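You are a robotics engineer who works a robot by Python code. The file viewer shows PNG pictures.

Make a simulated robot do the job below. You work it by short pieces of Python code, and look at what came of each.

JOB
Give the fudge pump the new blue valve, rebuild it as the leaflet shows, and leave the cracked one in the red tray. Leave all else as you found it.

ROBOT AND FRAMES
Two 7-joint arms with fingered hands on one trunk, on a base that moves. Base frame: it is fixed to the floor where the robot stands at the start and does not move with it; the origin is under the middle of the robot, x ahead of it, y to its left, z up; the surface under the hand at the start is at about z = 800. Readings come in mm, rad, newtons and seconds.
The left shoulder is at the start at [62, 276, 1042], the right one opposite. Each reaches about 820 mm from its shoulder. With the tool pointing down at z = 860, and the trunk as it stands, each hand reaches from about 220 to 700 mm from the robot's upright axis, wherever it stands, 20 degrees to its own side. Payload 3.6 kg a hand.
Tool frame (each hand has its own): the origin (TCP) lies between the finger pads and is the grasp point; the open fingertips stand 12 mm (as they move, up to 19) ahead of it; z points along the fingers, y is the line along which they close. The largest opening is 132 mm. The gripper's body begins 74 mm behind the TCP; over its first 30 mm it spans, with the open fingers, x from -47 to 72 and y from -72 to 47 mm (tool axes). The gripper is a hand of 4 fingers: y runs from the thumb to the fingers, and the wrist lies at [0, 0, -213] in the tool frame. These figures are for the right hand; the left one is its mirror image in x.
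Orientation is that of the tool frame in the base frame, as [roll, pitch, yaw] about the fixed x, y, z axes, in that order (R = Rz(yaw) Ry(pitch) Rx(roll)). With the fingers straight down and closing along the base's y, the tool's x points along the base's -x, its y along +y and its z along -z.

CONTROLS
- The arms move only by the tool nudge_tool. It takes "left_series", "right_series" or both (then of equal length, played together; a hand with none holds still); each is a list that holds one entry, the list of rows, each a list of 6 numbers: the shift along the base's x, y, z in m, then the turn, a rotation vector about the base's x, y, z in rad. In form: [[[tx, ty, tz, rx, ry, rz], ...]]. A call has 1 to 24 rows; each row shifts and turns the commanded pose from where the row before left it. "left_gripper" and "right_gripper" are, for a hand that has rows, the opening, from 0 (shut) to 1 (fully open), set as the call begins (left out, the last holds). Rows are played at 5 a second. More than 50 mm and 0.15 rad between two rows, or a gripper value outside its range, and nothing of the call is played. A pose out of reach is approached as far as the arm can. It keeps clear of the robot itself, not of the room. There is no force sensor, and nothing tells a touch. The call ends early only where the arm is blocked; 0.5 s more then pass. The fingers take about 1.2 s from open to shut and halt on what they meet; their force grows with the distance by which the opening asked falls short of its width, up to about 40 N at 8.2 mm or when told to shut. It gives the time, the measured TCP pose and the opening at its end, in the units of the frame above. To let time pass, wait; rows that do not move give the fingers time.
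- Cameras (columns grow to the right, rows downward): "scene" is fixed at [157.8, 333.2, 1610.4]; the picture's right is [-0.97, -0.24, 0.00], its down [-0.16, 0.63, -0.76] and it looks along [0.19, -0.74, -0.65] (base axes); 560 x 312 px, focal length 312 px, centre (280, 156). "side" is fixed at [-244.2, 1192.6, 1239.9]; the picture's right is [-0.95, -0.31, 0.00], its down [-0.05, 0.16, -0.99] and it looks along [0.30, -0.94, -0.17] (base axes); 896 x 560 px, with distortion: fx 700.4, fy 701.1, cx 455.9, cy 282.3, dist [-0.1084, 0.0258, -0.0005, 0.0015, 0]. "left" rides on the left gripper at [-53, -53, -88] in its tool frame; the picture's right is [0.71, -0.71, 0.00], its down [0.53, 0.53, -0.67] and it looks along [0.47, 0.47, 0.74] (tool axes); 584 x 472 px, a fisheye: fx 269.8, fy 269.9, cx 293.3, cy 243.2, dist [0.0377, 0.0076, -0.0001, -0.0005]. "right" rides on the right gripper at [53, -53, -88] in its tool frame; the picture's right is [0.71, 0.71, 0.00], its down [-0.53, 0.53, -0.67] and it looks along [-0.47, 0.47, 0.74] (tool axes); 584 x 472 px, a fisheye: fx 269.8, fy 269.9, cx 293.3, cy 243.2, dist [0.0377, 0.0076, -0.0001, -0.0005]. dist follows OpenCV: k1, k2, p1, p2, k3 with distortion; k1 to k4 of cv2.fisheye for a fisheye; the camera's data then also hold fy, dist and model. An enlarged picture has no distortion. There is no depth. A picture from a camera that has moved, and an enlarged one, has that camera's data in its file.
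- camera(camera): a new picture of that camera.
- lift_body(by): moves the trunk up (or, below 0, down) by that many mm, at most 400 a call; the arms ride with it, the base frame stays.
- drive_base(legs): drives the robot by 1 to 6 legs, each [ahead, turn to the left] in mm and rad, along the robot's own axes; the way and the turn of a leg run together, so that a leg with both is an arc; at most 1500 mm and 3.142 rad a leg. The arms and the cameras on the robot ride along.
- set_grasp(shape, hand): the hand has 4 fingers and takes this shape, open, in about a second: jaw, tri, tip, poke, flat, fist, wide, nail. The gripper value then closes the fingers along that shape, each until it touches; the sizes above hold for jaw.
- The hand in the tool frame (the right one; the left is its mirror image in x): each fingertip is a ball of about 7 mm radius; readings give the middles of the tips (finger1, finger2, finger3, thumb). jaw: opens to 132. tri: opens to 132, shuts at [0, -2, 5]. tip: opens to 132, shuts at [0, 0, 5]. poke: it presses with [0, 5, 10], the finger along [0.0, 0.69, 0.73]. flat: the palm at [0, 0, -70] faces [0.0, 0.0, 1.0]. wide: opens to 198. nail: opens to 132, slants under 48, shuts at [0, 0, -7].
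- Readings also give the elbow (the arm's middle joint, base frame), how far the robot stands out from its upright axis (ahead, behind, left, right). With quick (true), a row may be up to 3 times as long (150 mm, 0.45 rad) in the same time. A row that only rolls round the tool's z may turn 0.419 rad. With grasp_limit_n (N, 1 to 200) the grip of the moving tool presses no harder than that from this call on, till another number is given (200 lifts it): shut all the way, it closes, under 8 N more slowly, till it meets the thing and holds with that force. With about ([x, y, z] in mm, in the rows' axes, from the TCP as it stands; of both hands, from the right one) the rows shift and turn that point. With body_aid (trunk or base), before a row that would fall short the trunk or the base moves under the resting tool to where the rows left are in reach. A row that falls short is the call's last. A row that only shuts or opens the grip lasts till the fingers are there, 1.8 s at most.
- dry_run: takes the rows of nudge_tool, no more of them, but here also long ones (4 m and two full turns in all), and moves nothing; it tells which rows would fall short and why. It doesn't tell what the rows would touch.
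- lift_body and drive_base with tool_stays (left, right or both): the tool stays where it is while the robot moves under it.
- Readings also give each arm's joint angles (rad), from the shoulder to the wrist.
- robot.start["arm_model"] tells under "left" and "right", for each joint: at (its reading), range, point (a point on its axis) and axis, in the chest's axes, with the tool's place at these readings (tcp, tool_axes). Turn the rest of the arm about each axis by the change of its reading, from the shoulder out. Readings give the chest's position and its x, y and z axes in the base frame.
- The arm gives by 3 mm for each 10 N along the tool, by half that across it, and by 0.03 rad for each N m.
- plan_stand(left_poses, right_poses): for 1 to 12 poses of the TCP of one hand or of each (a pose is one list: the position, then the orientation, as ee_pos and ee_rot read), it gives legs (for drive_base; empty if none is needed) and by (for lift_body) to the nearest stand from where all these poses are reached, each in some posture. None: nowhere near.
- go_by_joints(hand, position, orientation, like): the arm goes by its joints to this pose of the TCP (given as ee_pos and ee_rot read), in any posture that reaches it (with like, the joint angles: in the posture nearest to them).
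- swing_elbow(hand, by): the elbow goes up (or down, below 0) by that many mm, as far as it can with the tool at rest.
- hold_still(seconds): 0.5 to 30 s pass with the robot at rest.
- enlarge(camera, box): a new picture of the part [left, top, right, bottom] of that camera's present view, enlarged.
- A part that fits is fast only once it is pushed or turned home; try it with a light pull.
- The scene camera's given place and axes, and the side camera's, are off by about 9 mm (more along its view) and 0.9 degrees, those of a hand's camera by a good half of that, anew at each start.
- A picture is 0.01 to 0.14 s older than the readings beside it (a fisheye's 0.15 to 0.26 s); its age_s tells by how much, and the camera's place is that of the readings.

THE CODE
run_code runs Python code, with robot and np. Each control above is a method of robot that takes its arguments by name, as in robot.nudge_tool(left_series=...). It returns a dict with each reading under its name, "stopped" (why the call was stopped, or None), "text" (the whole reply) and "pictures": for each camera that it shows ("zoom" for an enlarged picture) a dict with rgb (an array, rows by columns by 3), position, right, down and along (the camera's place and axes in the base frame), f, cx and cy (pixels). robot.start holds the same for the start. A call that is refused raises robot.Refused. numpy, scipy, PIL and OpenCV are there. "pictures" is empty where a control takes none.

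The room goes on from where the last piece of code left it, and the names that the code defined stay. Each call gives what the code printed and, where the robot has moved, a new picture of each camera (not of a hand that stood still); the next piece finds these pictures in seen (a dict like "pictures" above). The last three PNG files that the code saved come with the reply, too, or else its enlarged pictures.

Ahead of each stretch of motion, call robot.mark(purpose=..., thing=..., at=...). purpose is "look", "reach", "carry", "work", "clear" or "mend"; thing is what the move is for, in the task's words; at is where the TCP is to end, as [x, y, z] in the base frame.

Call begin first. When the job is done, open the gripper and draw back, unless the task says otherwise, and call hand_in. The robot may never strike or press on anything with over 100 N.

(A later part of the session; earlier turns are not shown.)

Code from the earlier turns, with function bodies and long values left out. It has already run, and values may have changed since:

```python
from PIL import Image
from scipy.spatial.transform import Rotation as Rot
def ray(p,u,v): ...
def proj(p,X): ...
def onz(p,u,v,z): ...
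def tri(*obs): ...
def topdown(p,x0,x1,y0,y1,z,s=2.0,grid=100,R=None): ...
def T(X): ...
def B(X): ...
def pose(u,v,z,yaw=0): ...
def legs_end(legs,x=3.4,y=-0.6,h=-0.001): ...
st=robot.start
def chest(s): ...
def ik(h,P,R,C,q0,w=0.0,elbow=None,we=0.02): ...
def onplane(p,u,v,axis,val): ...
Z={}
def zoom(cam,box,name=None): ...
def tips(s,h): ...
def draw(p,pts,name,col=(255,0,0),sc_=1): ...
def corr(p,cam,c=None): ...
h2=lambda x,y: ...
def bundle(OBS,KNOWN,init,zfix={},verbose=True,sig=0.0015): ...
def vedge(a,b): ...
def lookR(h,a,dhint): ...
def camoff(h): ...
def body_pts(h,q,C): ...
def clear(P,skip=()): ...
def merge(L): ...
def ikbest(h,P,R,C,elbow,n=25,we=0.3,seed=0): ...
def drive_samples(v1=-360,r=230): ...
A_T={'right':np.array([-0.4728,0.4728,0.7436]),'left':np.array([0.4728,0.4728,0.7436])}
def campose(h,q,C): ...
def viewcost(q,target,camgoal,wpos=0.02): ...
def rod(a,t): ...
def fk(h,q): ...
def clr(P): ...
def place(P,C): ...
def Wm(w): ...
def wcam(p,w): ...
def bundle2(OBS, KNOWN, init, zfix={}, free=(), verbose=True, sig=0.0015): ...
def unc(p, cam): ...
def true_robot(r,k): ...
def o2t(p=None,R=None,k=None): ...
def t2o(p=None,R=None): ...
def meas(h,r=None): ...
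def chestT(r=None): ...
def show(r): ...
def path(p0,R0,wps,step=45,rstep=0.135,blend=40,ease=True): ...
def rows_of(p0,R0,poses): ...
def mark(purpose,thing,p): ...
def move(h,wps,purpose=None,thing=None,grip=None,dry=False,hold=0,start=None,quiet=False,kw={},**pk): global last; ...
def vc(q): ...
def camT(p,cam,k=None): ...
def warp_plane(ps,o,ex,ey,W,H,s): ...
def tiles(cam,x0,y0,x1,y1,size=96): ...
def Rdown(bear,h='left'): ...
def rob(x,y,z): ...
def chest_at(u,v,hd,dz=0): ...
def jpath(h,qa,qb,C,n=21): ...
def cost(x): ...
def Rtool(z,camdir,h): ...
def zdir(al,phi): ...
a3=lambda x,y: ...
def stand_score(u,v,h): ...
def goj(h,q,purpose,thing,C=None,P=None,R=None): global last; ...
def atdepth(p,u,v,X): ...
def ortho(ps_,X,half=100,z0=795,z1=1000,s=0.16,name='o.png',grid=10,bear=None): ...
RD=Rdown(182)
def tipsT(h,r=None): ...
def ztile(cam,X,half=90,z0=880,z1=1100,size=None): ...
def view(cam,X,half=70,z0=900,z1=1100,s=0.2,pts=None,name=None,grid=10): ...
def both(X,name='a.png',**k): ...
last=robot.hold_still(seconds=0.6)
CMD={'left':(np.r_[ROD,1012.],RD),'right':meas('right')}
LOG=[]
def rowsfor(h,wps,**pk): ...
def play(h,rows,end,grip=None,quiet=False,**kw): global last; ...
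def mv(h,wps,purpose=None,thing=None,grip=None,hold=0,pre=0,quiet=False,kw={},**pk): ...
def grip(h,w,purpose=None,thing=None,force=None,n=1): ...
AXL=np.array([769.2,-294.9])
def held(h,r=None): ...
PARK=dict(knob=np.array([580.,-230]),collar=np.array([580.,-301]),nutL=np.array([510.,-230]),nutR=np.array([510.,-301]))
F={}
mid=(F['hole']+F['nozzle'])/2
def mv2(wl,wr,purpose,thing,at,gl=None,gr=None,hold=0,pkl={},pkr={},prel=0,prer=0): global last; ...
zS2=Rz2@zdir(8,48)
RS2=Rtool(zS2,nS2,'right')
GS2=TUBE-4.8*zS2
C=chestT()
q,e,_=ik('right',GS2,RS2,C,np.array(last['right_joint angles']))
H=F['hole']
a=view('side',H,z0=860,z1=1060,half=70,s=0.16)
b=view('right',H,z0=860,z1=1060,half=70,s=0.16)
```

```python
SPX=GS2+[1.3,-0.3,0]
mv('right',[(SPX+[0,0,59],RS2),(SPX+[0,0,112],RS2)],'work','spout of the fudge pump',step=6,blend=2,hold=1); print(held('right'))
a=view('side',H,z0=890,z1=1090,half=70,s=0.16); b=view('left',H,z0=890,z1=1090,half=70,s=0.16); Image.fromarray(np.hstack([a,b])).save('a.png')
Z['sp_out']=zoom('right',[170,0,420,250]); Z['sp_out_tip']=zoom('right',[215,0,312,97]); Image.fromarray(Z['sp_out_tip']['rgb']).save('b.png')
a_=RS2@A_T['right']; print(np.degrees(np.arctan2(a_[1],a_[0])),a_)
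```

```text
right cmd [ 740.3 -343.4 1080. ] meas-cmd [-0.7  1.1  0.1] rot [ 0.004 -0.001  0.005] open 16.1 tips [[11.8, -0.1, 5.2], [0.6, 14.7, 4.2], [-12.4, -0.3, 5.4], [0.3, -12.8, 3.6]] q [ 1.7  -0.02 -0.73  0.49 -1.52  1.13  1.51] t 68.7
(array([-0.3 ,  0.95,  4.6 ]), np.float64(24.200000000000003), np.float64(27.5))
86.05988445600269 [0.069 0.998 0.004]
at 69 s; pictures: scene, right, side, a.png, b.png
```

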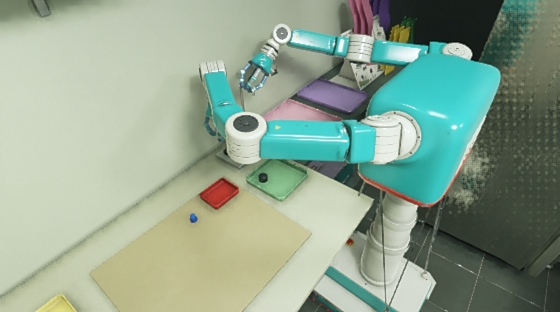

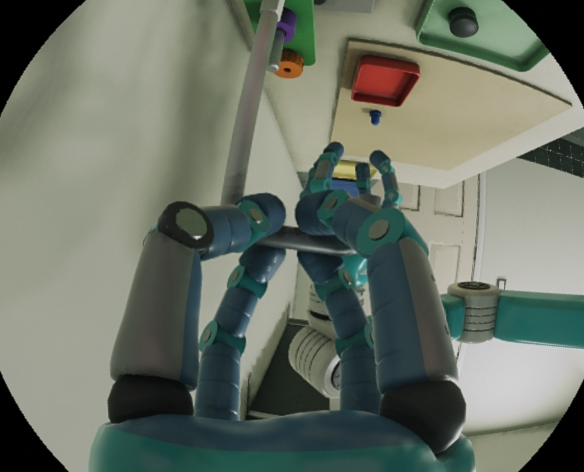

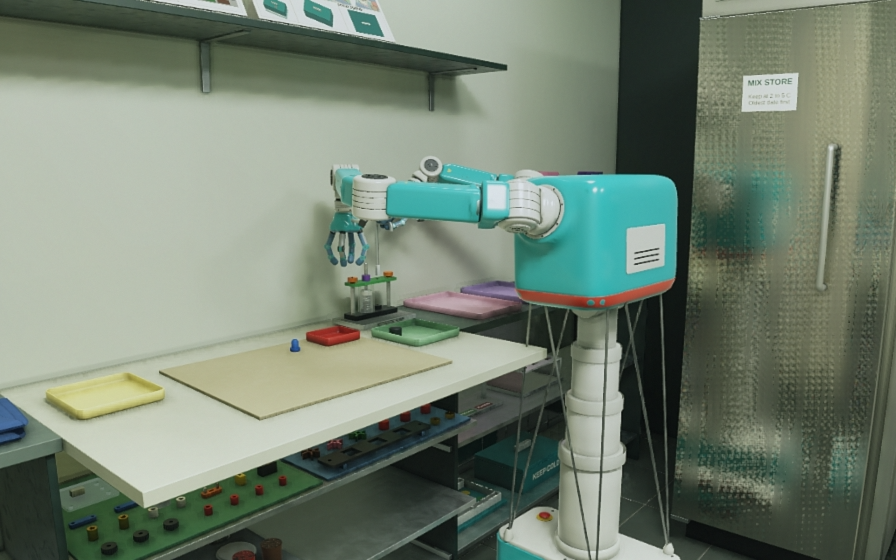

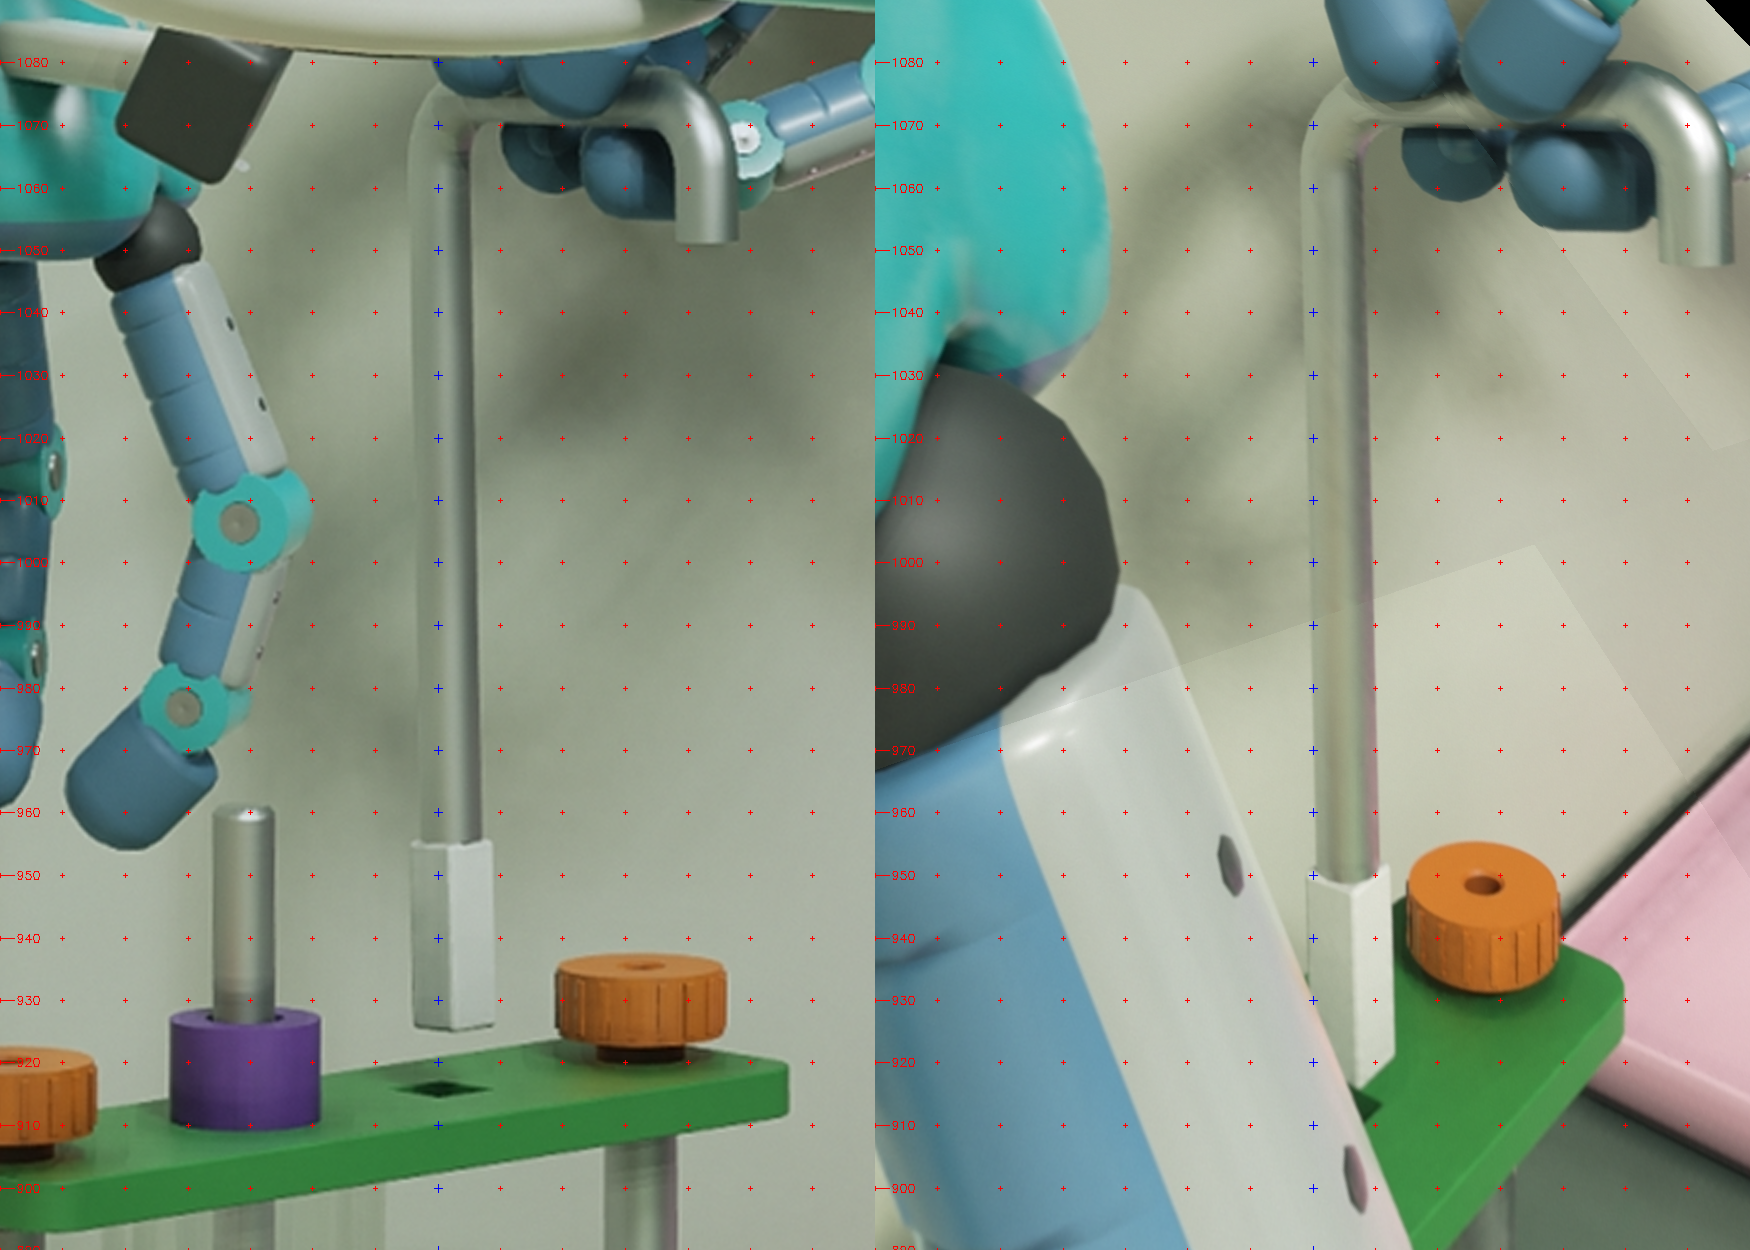

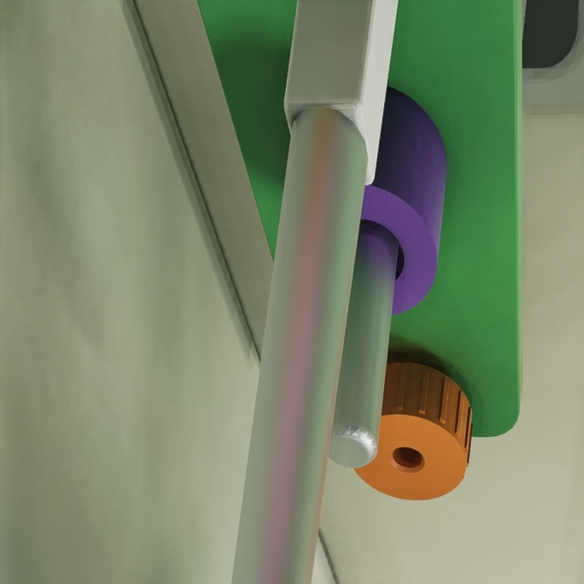

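```python
def rz(d): return Rot.from_euler('z',d,degrees=True).as_matrix()
ROBS=rz(-78)@RS2; POBS=np.array([672.,-545,990])
mv2([(np.r_[735,-235,1000],Rdown(176)),(np.r_[AXL,990],RD)],[(SPX+[-25,-12,124],rz(-4)@RS2),([685,-450,1075],rz(-40)@RS2),(POBS,ROBS)],'reach','collar of the fudge pump','left',gl=36,hold=1,prel=7,pkl=dict(step=25,blend=40),pkr=dict(step=32,rstep=0.1,blend=50))
def L3(X,name='a.png',**k):
    a=view('side',X,**k); b=view('right',X,**k); Image.fromarray(np.hstack([a,b])).save(name)
AXP=F['collar'][:2].copy()
L3(AXP,z0=900,z1=1040,s=0.16,half=70)
Image.fromarray(zoom('left',[190,110,400,320])['rgb']).save('b.png')
```

```text
left cmd [ 769.2 -294.9  990. ] meas-cmd [-7.5 11.1  1.9] rot [-0.   -0.   -0.02] open 35.2 tips [[-23.7, -0.1, 3.7], [-0.2, 24.9, 5.1], [25.2, -0.4, 4.9], [0.2, -23.5, 4.5]] q [ 1.5   0.73 -1.12  1.    1.52 -1.7  -0.19] elbow [ 508. -151. 1170.]
right cmd [ 672. -545.  990.] meas-cmd [ 5.2 34.5 34.8] rot [-0.006  0.002  0.267] open 15.2 tips [[11.8, -0.1, 5.2], [0.6, 14.7, 4.2], [-12.4, -0.3, 5.4], [0.3, -12.8, 3.6]] q [ 1.04  0.14 -0.66  1.85 -2.86  1.76  3.01] elbow [ 473. -786.  994.]
t 71.8 stopped None
at 72 s; pictures: scene, right, left, side, a.png, b.png
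```

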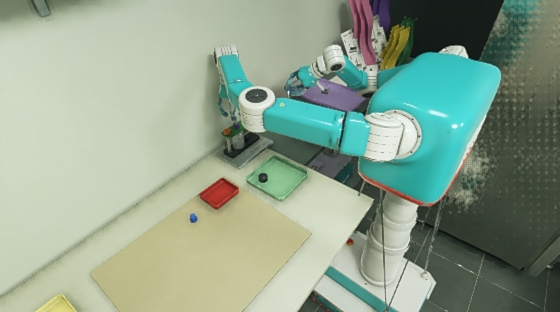

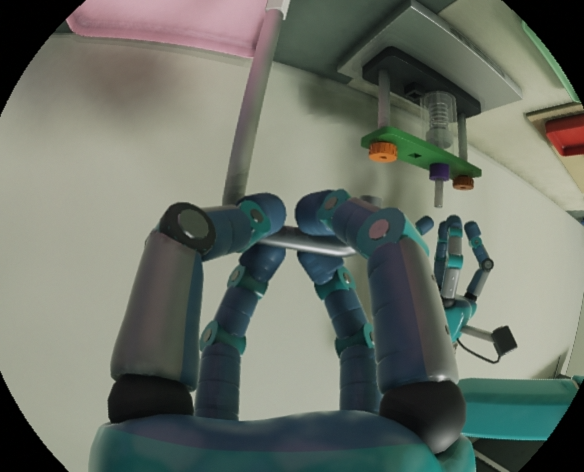

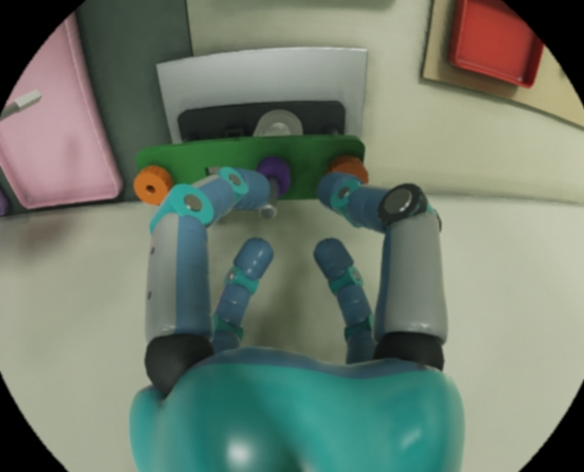

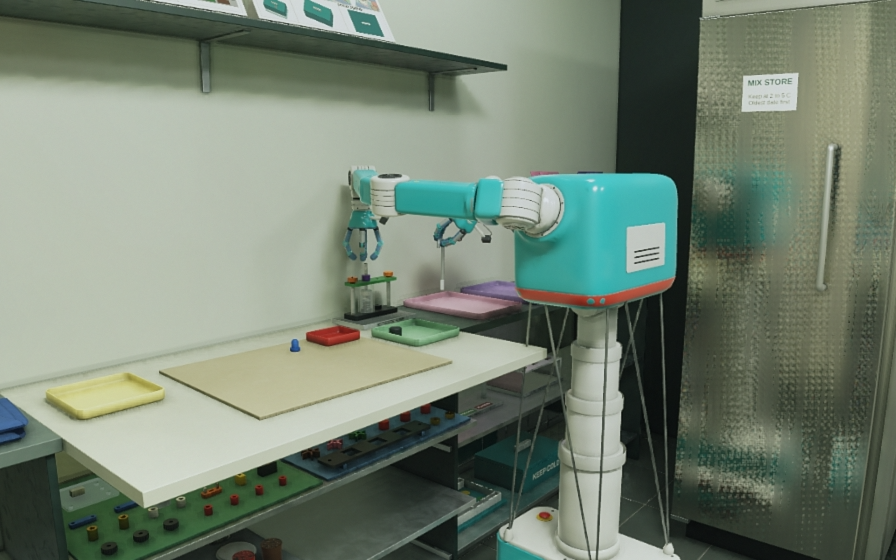

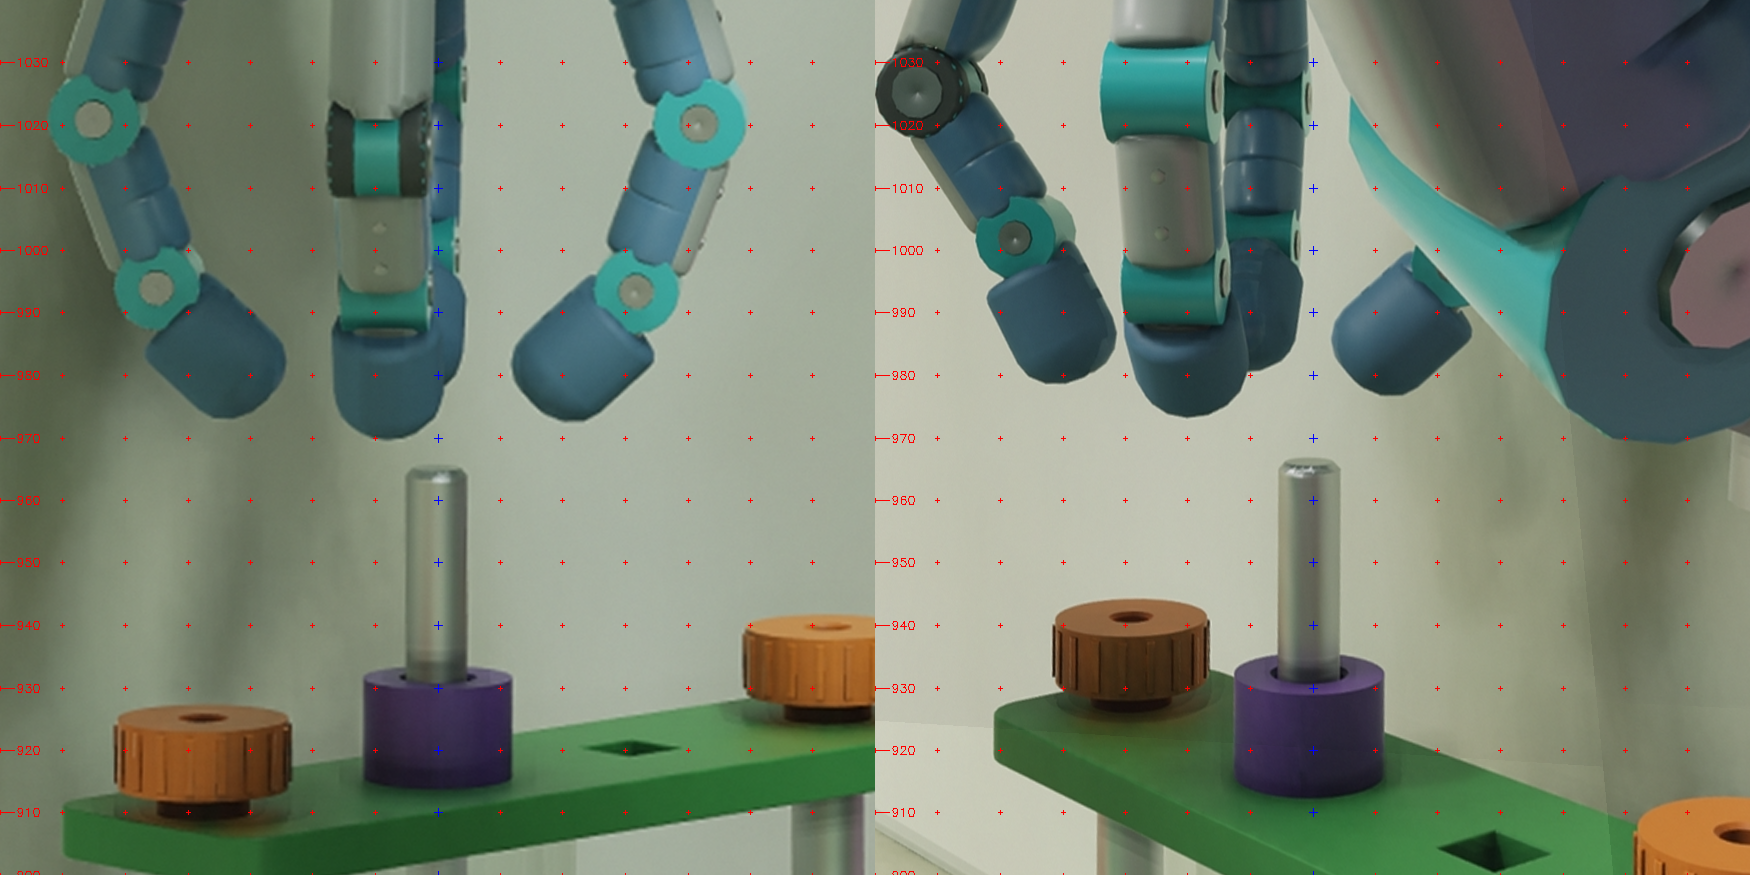

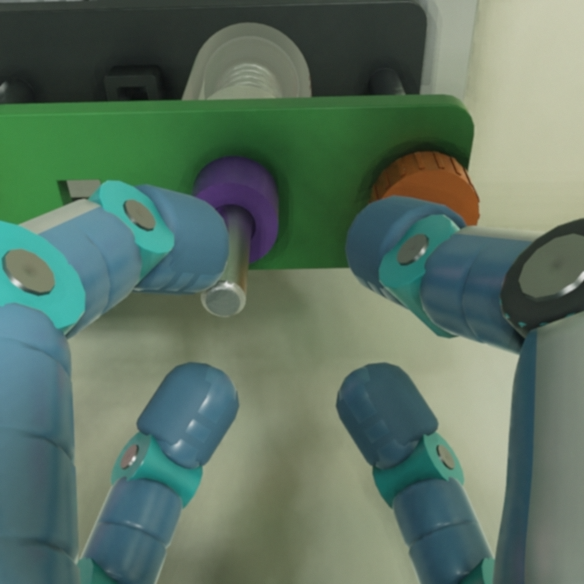

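```python
print(last['text']); print([k for k in last if k not in st])
print(meas('left'),meas('right'))
```

```text
time: 71.8
left_ee_pos: [576.5, -565.1, 991.9]
left_ee_rot: [3.141, 0.0, 0.375]
left_opening: 35.2
left_shape: jaw
left_fingertips: [[-23.7, -0.1, 3.7], [-0.2, 24.9, 5.1], [25.2, -0.4, 4.9], [0.2, -23.5, 4.5]]
left_joint angles: [1.497, 0.726, -1.121, 1.004, 1.52, -1.698, -0.188]
left_elbow: [399.8, -339.4, 1169.9]
right_ee_pos: [406.0, -736.7, 1024.8]
right_ee_rot: [2.543, 0.635, 2.181]
right_opening: 15.2
right_shape: jaw
right_fingertips: [[11.8, -0.1, 5.2], [0.6, 14.7, 4.2], [-12.4, -0.3, 5.4], [0.3, -12.8, 3.6]]
right_joint angles: [1.044, 0.138, -0.658, 1.852, -2.857, 1.759, 3.009]
right_elbow: [106.8, -903.1, 994.2]
right hand out of reach, approached as far as the arm can: row 13 (row 13: joint 5, 7 at its end (1 is at the shoulder); short by 19.0 mm and 0.105 rad)
left joints allow a turn about the tool's z of: [2.793, -3.142]
right joints allow a turn about the tool's z of: [0.0, -6.283]
trunk travel left (down, up): [-416.0, 260.0]
robot x, y, heading: [-72.2, -543.1, -0.431]
stands out: [650.0, 255.0, 449.0, 345.0]
chest position: [-64.5, -543.5, 1140.2]
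chest axes: [[0.9077, -0.4183, -0.0324], [0.4185, 0.9082, -0.0003], [0.0296, -0.0133, 0.9995]]
['right hand out of reach, approached as far as the arm can', "left joints allow a turn about the tool's z of", "right joints allow a turn about the tool's z of"]
(array([ 761.692, -283.841,  991.9  ]), array([[ 0.697,  0.718,  0.   ],
       [ 0.718, -0.697, -0.   ],
       [-0.   ,  0.001, -1.   ]])) (array([ 677.175, -510.499, 1024.8  ]), array([[-0.692,  0.134,  0.709],
       [ 0.411,  0.881,  0.235],
       [-0.593,  0.454, -0.665]]))
at 72 s; pictures: none, as the robot has not moved
```

```python
pl=path(np.array([700,-172,995.]),Rdown(170),[(np.r_[735,-235,1000],Rdown(176)),(np.r_[AXL,990],RD)],step=25,blend=40)
pr=path(SPX+[0,0,112],RS2,[(SPX+[-25,-12,124],rz(-4)@RS2),([685,-450,1075],rz(-40)@RS2),(POBS,ROBS)],step=32,rstep=0.1,blend=50)
CMD['left']=pl[5]; CMD['right']=pr[12]; print(len(pl),len(pr),CMD['left'][0],CMD['right'][0])
r=robot.dry_run(right_series=[[[0.]*6]]); print(r['text']); print(tips(last,'right').round())
import re
def shortrow(r):
    m=re.search(r'out of reach[^\n]*?row (\d+)',r['text']); return int(m.group(1)) if m else None
def play(h,rows,end,grip=None,quiet=False,**kw):
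    global last
    ok=True
    for i in range(0,len(rows),24):
        a={h+'_series':[rows[i:i+24]]}
        if i==0:
            a.update(kw)
            if grip is not None: a[h+'_gripper']=float(np.clip(grip/132,0,1))
        last=robot.nudge_tool(**a)
        extra=[l for l in last['text'].split('\n') if not l.startswith(('time','left_','right_','trunk travel','robot x','stands','chest','left joints','right joints'))]
        if extra: print('NOTE:',extra)
        if last['stopped'] or (shortrow(last) and (h+' hand out of reach') in last['text']):
            print('STOPPED/SHORT:',last['stopped']); CMD[h]=meas(h); ok=False; break
    if ok: CMD[h]=(np.array(end[0],float),end[1])
    p,R=meas(h); LOG.append((h,end,last))
    if not quiet: print(h,'cmd',np.round(end[0],1),'meas-cmd',(p-end[0]).round(1),'rot',Rot.from_matrix(R@end[1].T).as_rotvec().round(3),'open',last[h+'_opening'],'tips',last[h+'_fingertips'],'q',np.round(last[h+'_joint angles'],2),'t',last['time'])
    if not ok: raise RuntimeError('move cut short')
    return ok
mv('left',[(np.r_[AXL,984],RD),(np.r_[AXL,945],RD)],'reach','collar of the fudge pump',step=12,blend=6,hold=1)
L3(AXP,z0=900,z1=1000,s=0.125,half=55)
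Image.fromarray(zoom('left',[190,110,400,320])['rgb']).save('b.png')
```

```text
7 15 [ 762.899 -283.864  991.842] [ 674.986 -523.178 1009.525]
every row is in reach
right fingertips at the last pose, as now bent (base frame): [[404.0, -728.0, 1013.0], [415.0, -726.0, 1027.0], [415.0, -745.0, 1027.0], [402.0, -746.0, 1014.0]]
[[ 404. -729. 1014.]
 [ 416. -726. 1028.]
 [ 416. -746. 1028.]
 [ 402. -746. 1016.]]
left cmd [ 769.2 -294.9  945. ] meas-cmd [-0.4 -0.9 -1.3] rot [ 0.003 -0.002 -0.   ] open 35.2 tips [[-23.7, -0.1, 3.7], [-0.2, 24.9, 5.1], [25.2, -0.4, 4.9], [0.2, -23.5, 4.5]] q [ 1.44  0.66 -1.13  0.96  1.48 -1.62 -0.18] t 73.7
at 74 s; pictures: scene, left, side, a.png, b.png
```

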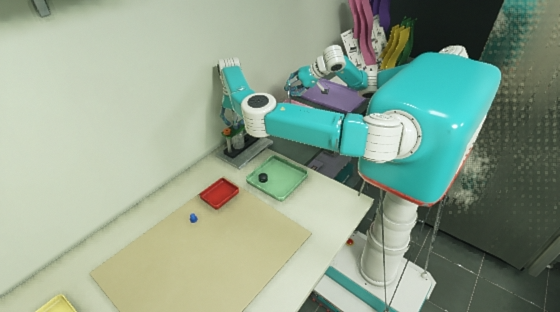

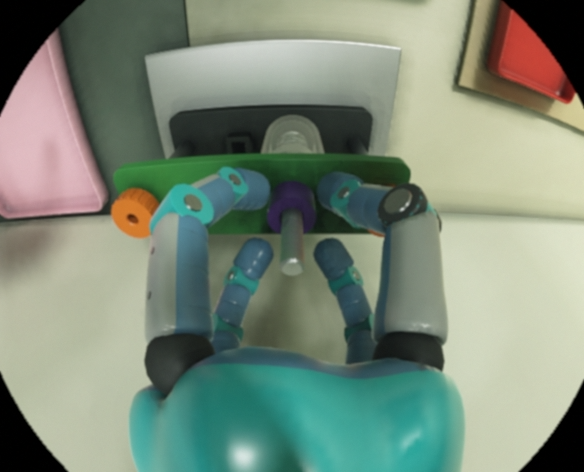

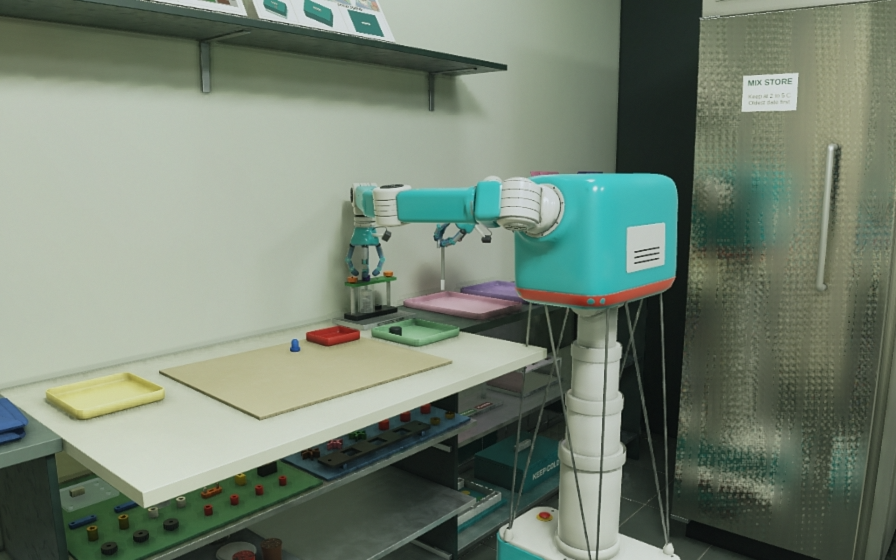

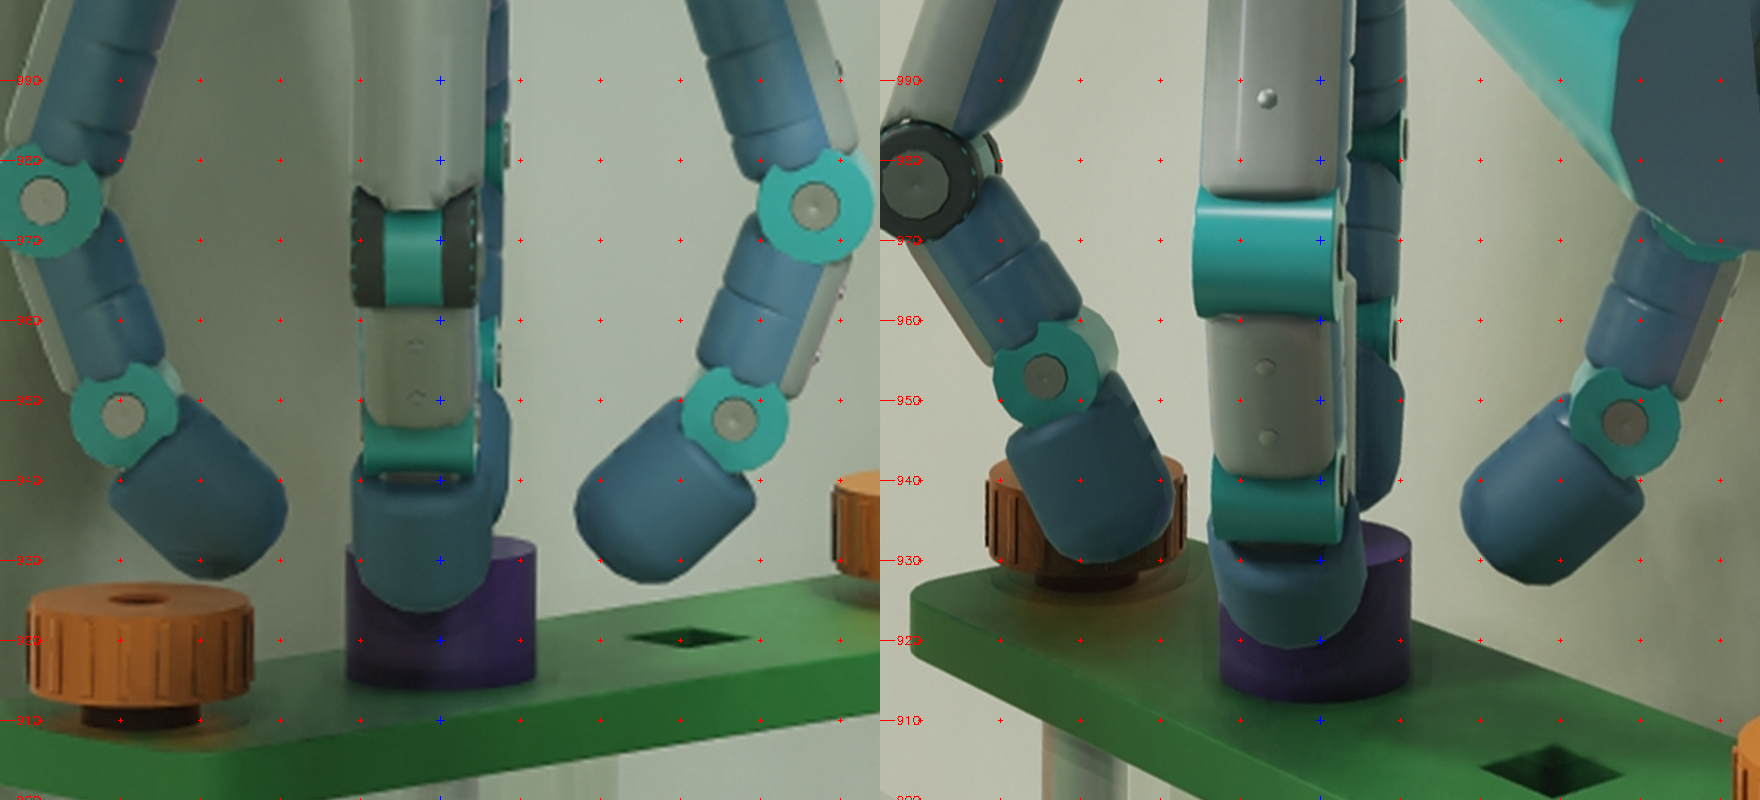

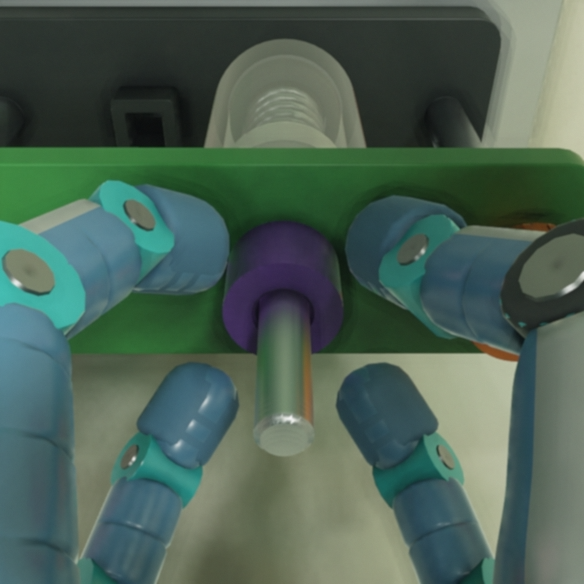

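```python
CMD['right']=meas('right'); AXL=np.array([768.3,-295.5])
mv('left',[(np.r_[AXL,933.5],RD)],'reach','collar of the fudge pump',step=6,quiet=True)
grip('left',0,'reach','collar of the fudge pump',force=7.5,n=6); print(held('left'))
Z['collar_on']=zoom('left',[190,110,400,320])
mv('left',[(np.r_[AXL,992],RD)],'work','collar of the fudge pump',step=14,hold=1); print(held('left'))
L3(AXP,z0=940,z1=1020,s=0.1,half=44)
Z['collar_up']=zoom('left',[190,110,400,320]); Image.fromarray(np.hstack([Z['collar_on']['rgb'],Z['collar_up']['rgb']])).save('b.png')
```

```text
left cmd [ 768.3 -295.5  933.5] meas-cmd [-1.6  0.2 -0.2] rot [ 0.003 -0.002 -0.   ] open 19.1 tips [[-16.2, -0.8, 5.2], [0.0, 17.4, 5.0], [16.2, -0.7, 5.2], [-0.3, -14.3, 5.0]] q [ 1.42  0.66 -1.14  0.97  1.47 -1.61 -0.17] t 76.7
(array([0.  , 1.55, 5.1 ]), np.float64(32.4), np.float64(31.7))
left cmd [ 768.3 -295.5  992. ] meas-cmd [ 1.2 -1.3 -0.6] rot [ 0.003 -0.002 -0.002] open 19.0 tips [[-14.6, -0.1, 4.7], [0.0, 17.4, 5.0], [16.2, -0.7, 5.2], [-0.3, -14.3, 5.0]] q [ 1.5   0.67 -1.1   0.94  1.49 -1.71 -0.18] t 78.6
(array([0.8  , 1.55 , 4.975]), np.float64(30.799999999999997), np.float64(31.7))
at 79 s; pictures: scene, left, side, a.png, b.png
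```

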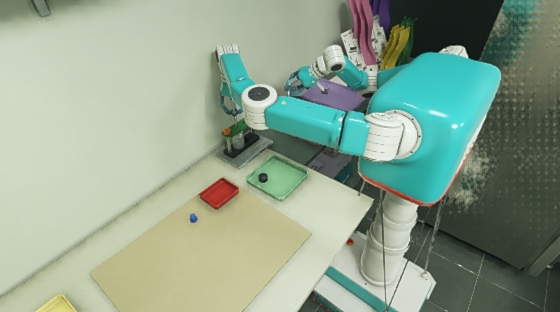

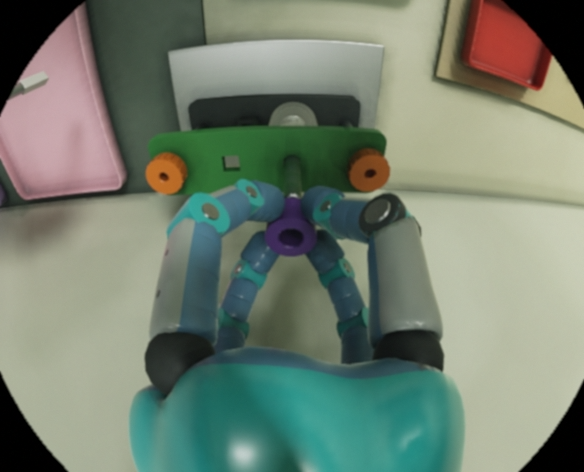

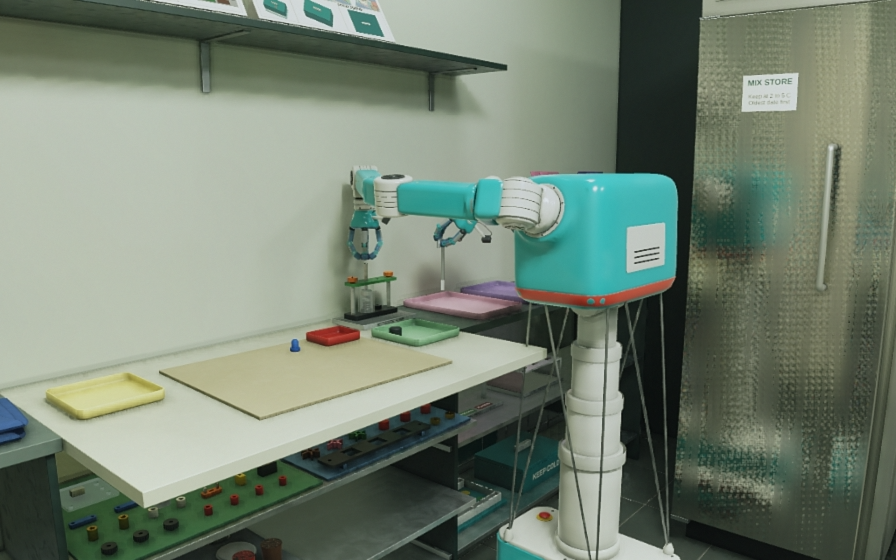

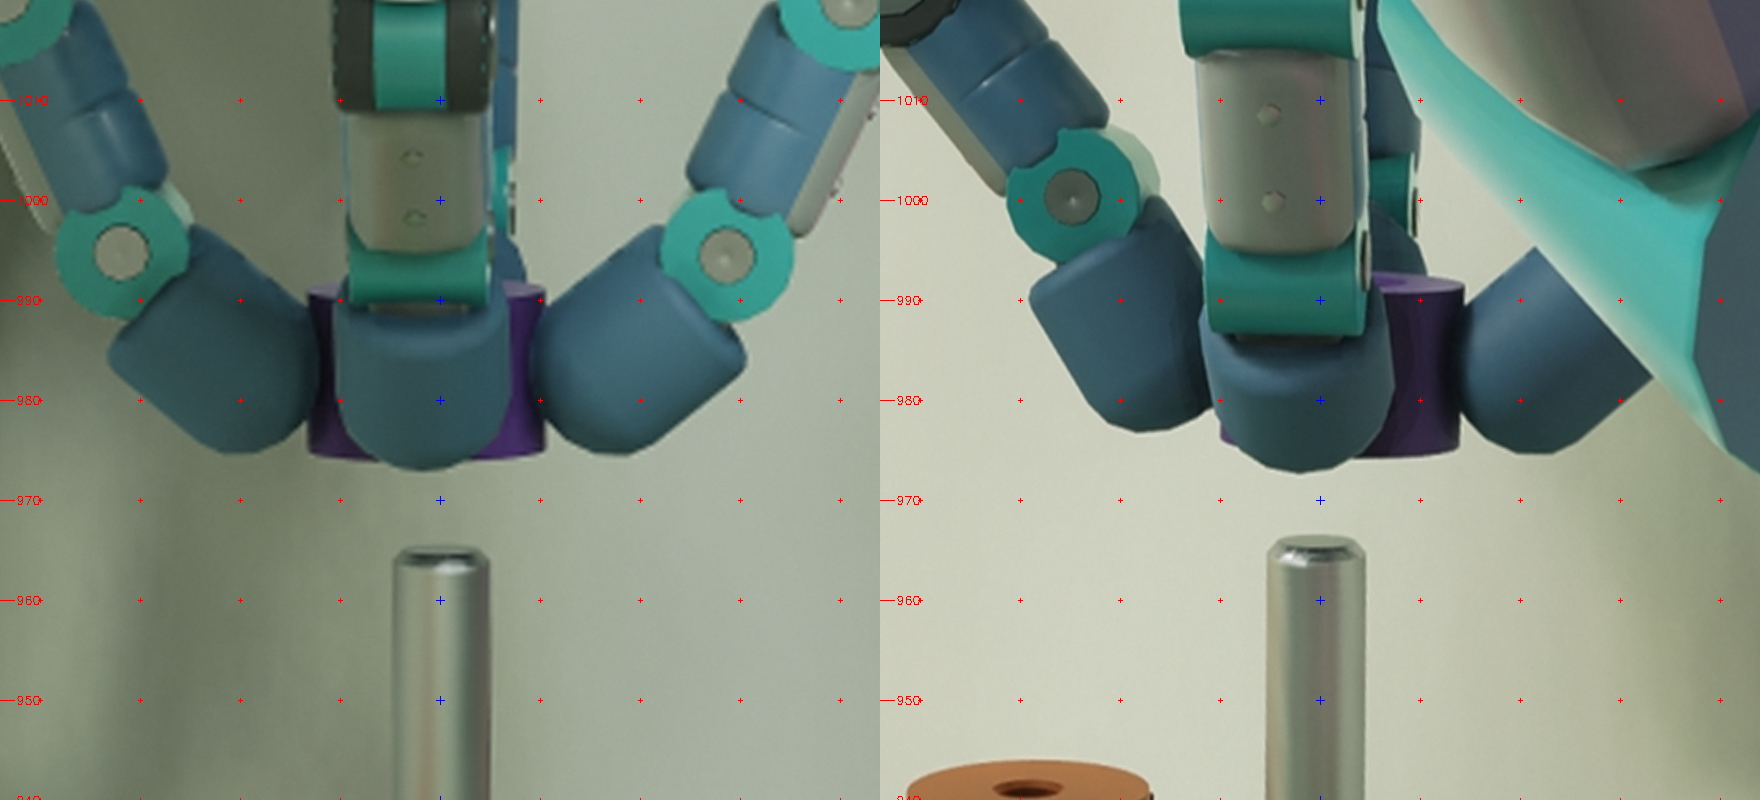

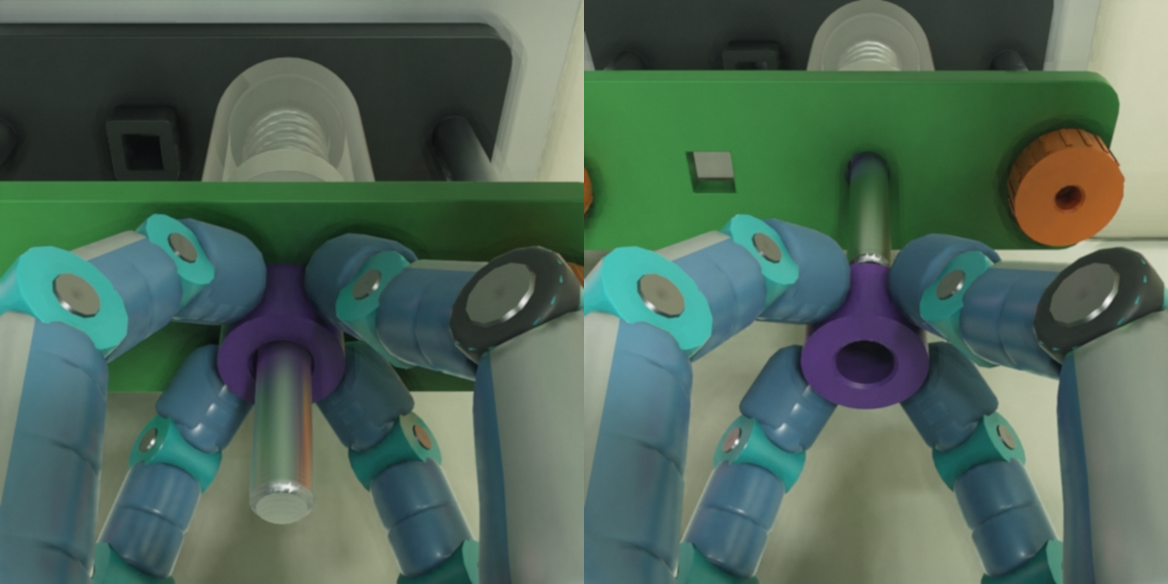

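```python
k=PARK['collar']
mv('left',[(np.r_[680,-298,985],RD),(np.r_[k,895],RD),(np.r_[k,832],RD)],'carry','collar of the fudge pump',blend=60,quiet=True)
mv('left',[(np.r_[k,818.7],RD)],'carry','collar of the fudge pump',step=6)
grip('left',40,'clear','collar of the fudge pump',n=3)
Z['collar_park']=zoom('left',[190,110,400,320]); Image.fromarray(Z['collar_park']['rgb']).save('b.png')
view('side',k,z0=780,z1=880,s=0.16,half=70,name='a.png');
```

```text
left cmd [ 580.  -301.   818.7] meas-cmd [-0.1 -0.8 -0.6] rot [ 0.003 -0.002 -0.002] open 18.5 tips [[-14.6, -0.1, 4.7], [0.0, 17.4, 5.0], [16.2, -0.7, 5.2], [-0.3, -14.3, 5.0]] q [ 1.06  0.97 -1.21  1.92  1.3  -1.44  0.41] t 82.7
left cmd [ 580.  -301.   818.7] meas-cmd [ 0.  -0.8 -0.3] rot [ 0.003 -0.002 -0.   ] open 40.2 tips [[-27.5, 0.2, 5.1], [-0.3, 26.4, 4.8], [27.1, -0.3, 5.0], [0.1, -27.0, 4.4]] q [ 1.06  0.97 -1.21  1.92  1.3  -1.44  0.41] t 84.6
at 85 s; pictures: scene, left, side, b.png, a.png
```

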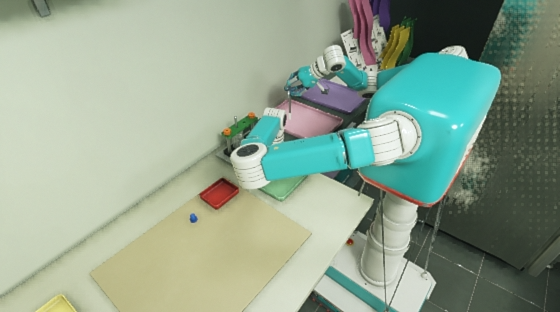

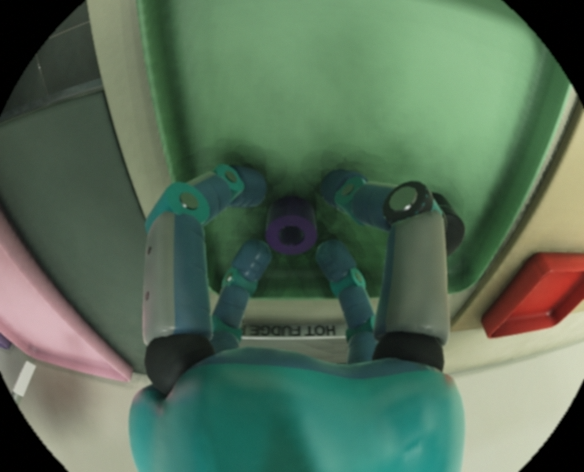

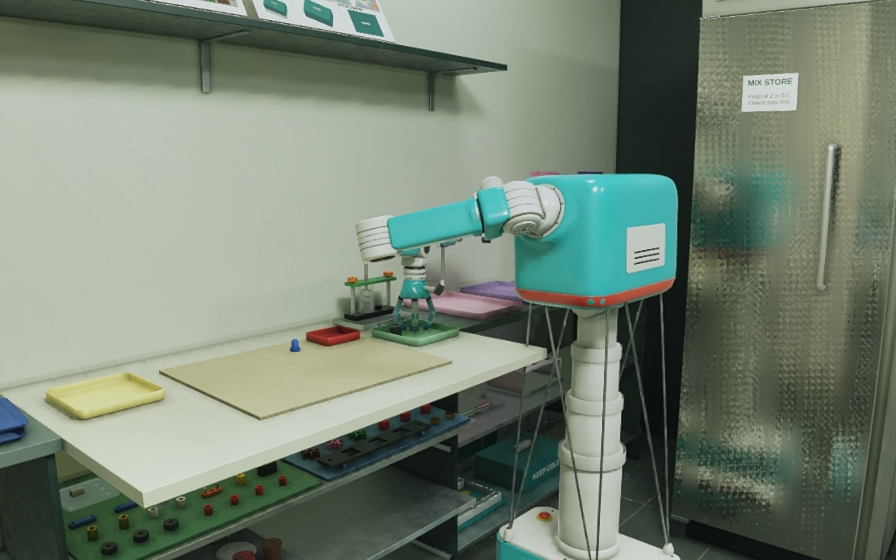

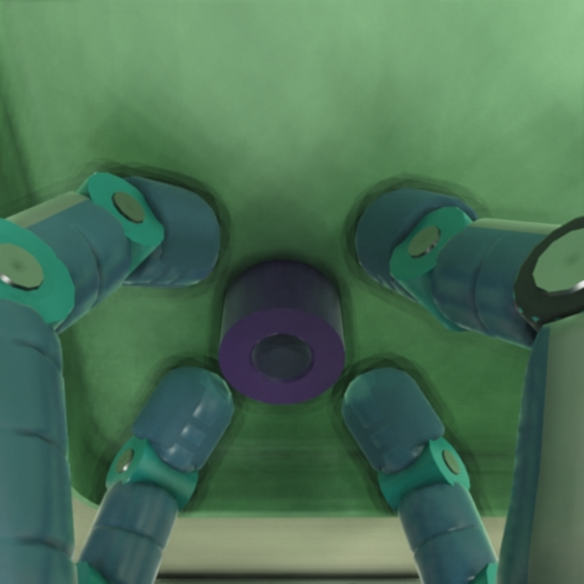

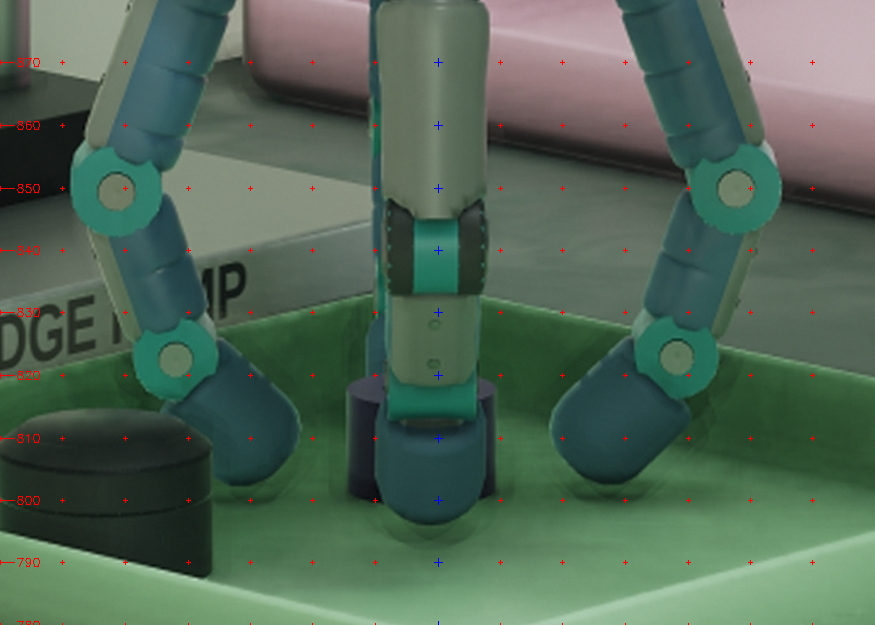

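```python
NR=np.array([771.7,-383.0]); NRP=F['nutR'][:2].copy()
mv('left',[(np.r_[k,880],RD),(np.r_[660,-345,975],Rdown(130)),(np.r_[NR+[-14,3],985],Rdown(78)),(np.r_[NR,975],Rdown(68)),(np.r_[NR,952],Rdown(68))],'reach','right nut of the fudge pump',blend=30,hold=1,step=40)
L3(NRP,z0=900,z1=1000,s=0.125,half=55)
view('side',NRP,z0=900,z1=1100,s=0.3,half=130,name='c.png');
Image.fromarray(zoom('left',[190,110,400,320])['rgb']).save('b.png')
```

```text
left cmd [ 771.7 -383.   952. ] meas-cmd [0.4 1.1 0.5] rot [-0.005  0.003 -0.   ] open 40.3 tips [[-27.5, 0.2, 5.1], [-0.3, 26.4, 4.8], [27.1, -0.3, 5.0], [0.1, -27.0, 4.4]] q [ 1.53  0.45 -1.16  0.79  1.48 -1.62 -2.1 ] t 88.9
at 89 s; pictures: scene, left, side, a.png, c.png, b.png
```

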